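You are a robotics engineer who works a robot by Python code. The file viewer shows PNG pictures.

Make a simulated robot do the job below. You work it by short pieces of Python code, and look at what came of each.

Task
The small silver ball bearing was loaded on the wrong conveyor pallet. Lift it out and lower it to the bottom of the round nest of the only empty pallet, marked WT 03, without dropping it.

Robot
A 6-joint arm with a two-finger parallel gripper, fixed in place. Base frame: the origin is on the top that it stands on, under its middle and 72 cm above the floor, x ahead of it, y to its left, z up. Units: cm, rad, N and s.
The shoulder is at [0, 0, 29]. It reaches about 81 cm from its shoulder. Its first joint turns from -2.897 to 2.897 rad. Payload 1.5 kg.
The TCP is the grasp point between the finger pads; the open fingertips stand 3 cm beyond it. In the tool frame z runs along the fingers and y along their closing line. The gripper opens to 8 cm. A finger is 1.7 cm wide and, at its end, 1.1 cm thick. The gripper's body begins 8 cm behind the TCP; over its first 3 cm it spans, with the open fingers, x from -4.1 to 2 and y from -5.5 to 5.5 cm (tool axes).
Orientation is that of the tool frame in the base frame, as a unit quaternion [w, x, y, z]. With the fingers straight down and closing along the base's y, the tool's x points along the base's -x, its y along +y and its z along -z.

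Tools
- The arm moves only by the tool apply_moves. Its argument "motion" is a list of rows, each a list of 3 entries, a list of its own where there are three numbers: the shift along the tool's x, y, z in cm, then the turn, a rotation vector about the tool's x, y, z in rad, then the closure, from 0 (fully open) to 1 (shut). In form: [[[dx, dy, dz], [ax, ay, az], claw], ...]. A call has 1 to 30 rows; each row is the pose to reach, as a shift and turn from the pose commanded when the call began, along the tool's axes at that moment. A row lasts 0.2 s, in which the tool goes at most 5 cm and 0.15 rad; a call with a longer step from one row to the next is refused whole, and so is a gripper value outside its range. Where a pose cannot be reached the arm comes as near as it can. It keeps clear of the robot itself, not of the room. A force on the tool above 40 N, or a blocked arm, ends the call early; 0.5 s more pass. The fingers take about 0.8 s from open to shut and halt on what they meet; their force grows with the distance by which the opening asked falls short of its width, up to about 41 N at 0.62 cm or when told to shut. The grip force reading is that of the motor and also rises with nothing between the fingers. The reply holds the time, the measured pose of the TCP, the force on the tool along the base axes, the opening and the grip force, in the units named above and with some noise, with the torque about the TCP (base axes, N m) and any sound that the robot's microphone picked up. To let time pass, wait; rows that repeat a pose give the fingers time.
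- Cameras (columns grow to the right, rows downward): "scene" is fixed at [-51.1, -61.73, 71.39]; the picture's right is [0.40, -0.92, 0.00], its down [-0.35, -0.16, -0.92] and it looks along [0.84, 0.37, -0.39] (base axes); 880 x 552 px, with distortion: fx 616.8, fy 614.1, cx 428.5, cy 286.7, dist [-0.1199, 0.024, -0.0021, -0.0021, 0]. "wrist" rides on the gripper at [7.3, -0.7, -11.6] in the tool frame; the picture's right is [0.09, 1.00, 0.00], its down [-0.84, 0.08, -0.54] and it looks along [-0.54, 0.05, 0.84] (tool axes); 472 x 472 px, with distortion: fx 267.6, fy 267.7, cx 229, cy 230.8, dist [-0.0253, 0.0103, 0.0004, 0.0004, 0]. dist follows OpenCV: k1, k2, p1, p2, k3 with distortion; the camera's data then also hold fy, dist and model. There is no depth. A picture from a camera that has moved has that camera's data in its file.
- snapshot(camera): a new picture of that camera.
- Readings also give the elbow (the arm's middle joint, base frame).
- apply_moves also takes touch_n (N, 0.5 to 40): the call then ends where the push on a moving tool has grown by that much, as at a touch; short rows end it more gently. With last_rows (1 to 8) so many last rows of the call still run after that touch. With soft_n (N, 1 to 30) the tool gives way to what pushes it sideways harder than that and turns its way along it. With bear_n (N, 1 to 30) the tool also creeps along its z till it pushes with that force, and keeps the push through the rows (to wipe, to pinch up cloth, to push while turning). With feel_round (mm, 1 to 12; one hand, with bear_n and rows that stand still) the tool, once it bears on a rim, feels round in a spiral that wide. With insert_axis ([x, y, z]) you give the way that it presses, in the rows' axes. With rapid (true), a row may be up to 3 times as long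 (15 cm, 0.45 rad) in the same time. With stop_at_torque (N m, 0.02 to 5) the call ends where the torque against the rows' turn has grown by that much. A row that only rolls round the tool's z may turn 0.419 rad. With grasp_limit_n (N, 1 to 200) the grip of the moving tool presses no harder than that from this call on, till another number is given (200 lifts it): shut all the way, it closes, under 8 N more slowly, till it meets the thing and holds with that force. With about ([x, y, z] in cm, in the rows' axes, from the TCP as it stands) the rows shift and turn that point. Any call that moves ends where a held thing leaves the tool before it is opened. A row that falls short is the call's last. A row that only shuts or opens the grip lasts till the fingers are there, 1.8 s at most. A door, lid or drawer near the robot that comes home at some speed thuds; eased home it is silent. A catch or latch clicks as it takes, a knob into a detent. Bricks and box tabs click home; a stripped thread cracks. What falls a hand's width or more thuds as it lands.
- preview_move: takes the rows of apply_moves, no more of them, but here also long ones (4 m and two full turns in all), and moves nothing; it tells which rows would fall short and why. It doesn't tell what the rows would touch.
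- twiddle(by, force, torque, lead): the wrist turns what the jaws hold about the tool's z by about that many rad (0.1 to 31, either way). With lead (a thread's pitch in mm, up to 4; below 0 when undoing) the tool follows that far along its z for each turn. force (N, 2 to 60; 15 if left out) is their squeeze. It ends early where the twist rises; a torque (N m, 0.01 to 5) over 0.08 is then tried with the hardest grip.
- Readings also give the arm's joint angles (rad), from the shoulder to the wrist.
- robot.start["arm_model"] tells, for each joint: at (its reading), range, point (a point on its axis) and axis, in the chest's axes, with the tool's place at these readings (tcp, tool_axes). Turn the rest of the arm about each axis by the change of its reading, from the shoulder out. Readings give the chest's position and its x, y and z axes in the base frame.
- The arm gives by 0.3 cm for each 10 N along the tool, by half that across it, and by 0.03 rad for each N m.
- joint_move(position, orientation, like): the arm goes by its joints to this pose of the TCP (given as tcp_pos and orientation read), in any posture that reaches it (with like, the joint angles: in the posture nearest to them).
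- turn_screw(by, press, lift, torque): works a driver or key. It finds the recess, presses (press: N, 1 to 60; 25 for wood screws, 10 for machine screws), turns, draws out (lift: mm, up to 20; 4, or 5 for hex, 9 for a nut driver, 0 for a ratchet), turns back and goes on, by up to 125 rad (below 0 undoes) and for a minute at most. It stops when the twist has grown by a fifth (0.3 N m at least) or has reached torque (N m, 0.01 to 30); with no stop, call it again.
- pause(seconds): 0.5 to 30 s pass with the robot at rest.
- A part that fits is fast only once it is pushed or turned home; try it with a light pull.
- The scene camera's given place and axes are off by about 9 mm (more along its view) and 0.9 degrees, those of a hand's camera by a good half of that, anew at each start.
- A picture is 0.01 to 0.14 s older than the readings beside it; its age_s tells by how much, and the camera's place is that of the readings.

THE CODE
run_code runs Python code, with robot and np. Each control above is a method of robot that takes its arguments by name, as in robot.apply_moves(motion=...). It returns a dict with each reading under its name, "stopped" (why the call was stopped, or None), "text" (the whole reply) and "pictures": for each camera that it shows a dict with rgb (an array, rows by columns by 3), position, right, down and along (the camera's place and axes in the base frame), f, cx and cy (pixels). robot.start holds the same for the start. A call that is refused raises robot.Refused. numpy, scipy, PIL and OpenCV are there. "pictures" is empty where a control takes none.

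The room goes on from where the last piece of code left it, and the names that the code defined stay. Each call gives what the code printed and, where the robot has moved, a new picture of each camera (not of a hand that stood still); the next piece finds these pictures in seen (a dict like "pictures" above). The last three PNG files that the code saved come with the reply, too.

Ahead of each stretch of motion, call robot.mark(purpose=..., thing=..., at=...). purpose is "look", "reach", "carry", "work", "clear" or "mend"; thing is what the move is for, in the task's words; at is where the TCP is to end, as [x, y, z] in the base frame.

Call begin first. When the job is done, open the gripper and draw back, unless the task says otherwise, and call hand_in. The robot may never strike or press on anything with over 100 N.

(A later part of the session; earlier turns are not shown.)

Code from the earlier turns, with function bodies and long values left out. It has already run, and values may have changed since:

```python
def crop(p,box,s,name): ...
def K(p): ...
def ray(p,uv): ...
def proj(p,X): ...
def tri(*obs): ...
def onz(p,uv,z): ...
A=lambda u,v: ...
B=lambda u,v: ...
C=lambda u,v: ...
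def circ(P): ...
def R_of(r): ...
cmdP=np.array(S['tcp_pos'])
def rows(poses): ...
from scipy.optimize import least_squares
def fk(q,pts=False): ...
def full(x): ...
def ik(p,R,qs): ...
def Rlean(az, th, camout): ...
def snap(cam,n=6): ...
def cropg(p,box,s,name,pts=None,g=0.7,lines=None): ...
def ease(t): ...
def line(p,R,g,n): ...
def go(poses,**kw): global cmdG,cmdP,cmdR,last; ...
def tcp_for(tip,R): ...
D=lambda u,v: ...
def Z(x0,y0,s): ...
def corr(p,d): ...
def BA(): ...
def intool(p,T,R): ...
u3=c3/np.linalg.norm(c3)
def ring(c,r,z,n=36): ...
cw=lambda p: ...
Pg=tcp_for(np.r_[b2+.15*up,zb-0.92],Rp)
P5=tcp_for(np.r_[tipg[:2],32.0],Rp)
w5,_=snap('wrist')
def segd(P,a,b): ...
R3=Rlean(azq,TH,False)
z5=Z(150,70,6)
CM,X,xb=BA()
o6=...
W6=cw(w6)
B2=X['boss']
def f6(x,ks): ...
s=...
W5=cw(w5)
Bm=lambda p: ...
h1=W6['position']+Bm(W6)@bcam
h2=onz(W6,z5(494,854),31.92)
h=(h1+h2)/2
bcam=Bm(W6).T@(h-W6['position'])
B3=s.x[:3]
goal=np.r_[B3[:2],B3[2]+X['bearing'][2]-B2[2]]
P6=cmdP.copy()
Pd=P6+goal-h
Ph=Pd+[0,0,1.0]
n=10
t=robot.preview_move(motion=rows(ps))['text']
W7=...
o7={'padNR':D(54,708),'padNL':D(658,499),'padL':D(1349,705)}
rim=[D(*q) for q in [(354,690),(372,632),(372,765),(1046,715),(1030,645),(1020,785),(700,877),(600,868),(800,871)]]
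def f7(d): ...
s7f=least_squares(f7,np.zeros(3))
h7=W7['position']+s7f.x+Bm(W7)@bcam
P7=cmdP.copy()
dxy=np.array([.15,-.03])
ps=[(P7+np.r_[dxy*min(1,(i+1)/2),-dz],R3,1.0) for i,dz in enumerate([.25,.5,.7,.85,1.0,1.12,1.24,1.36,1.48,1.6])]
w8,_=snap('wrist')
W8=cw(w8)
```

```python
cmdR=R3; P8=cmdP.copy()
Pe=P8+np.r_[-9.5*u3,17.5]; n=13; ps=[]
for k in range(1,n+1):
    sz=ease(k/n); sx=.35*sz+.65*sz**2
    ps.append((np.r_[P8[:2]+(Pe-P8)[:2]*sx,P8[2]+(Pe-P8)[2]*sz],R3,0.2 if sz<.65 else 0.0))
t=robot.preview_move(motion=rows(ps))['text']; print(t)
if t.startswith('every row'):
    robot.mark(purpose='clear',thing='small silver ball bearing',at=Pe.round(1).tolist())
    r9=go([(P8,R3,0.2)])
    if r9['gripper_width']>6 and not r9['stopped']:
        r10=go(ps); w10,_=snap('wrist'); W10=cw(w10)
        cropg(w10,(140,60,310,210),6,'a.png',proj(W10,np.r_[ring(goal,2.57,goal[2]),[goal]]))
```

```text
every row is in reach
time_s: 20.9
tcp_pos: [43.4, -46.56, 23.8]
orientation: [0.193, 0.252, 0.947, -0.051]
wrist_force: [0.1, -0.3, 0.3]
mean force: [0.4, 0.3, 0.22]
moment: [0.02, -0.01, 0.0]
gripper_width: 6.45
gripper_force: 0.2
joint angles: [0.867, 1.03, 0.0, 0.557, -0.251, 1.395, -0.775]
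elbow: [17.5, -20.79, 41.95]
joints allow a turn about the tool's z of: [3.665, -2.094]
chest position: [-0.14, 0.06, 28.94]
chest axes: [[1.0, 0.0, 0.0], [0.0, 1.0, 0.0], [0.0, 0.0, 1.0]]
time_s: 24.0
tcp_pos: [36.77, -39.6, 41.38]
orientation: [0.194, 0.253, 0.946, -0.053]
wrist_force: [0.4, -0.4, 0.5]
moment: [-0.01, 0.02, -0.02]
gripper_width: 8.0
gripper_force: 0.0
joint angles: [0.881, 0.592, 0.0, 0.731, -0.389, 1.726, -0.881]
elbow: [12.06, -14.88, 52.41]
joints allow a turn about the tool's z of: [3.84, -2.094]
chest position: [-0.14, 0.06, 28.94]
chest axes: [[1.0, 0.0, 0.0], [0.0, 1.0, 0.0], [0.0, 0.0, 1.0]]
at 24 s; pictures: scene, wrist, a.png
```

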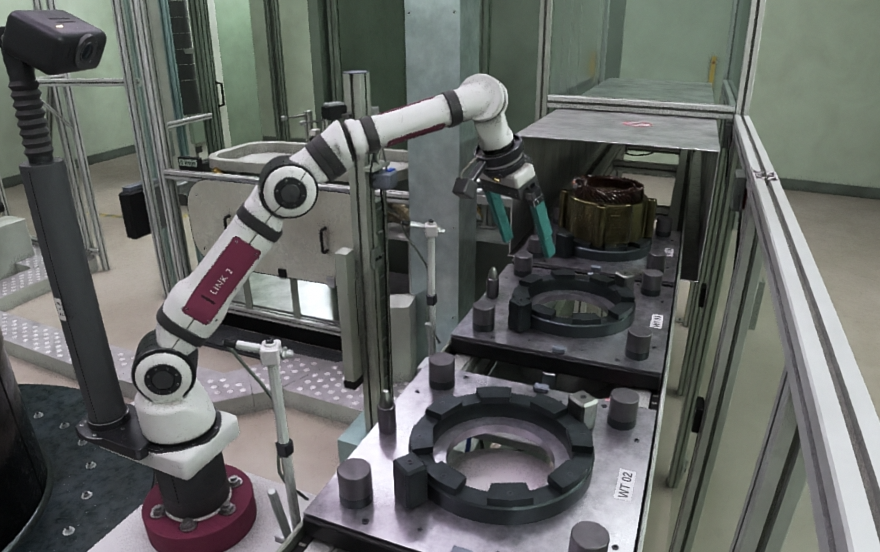

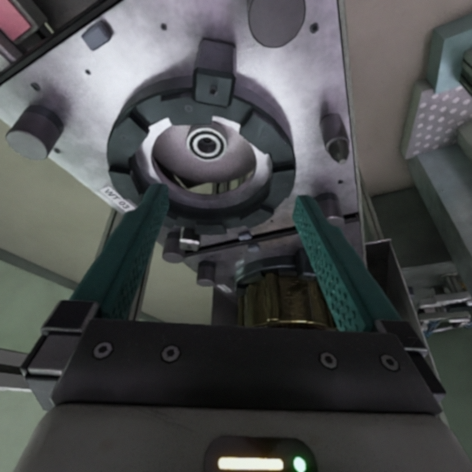

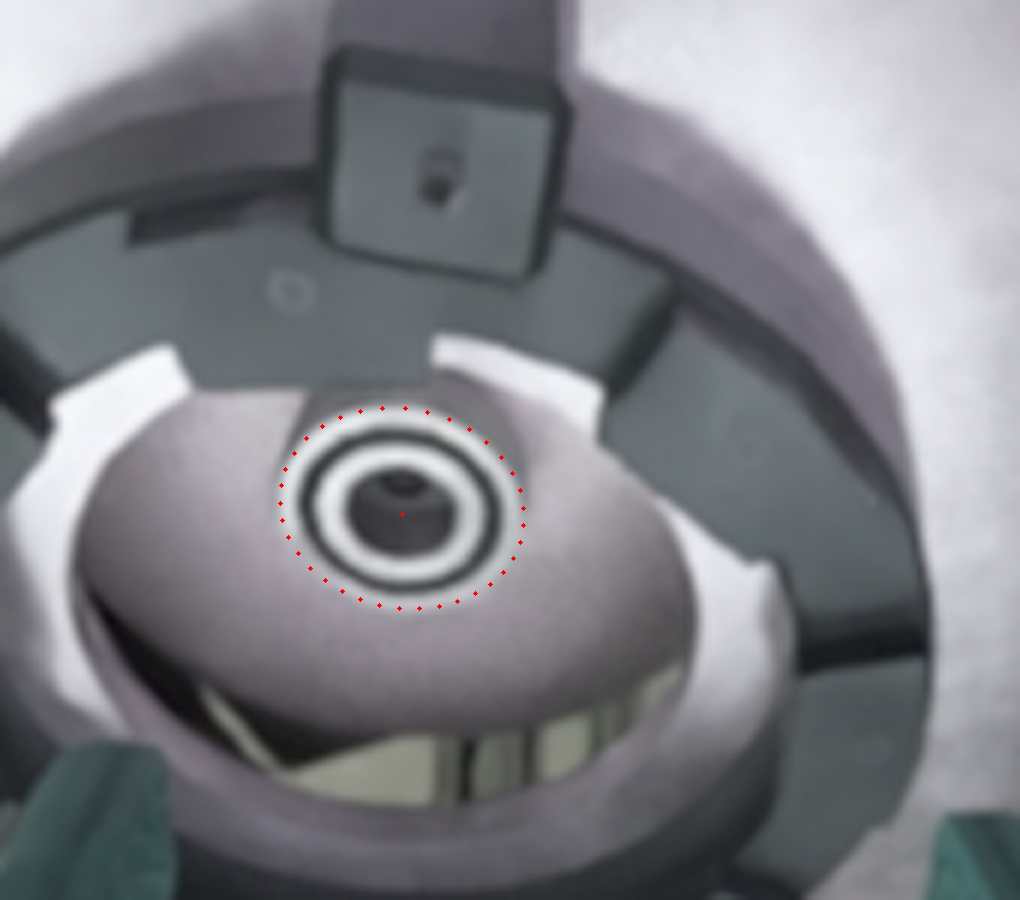

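Request:
hand_in()

```text
Handed in.
```

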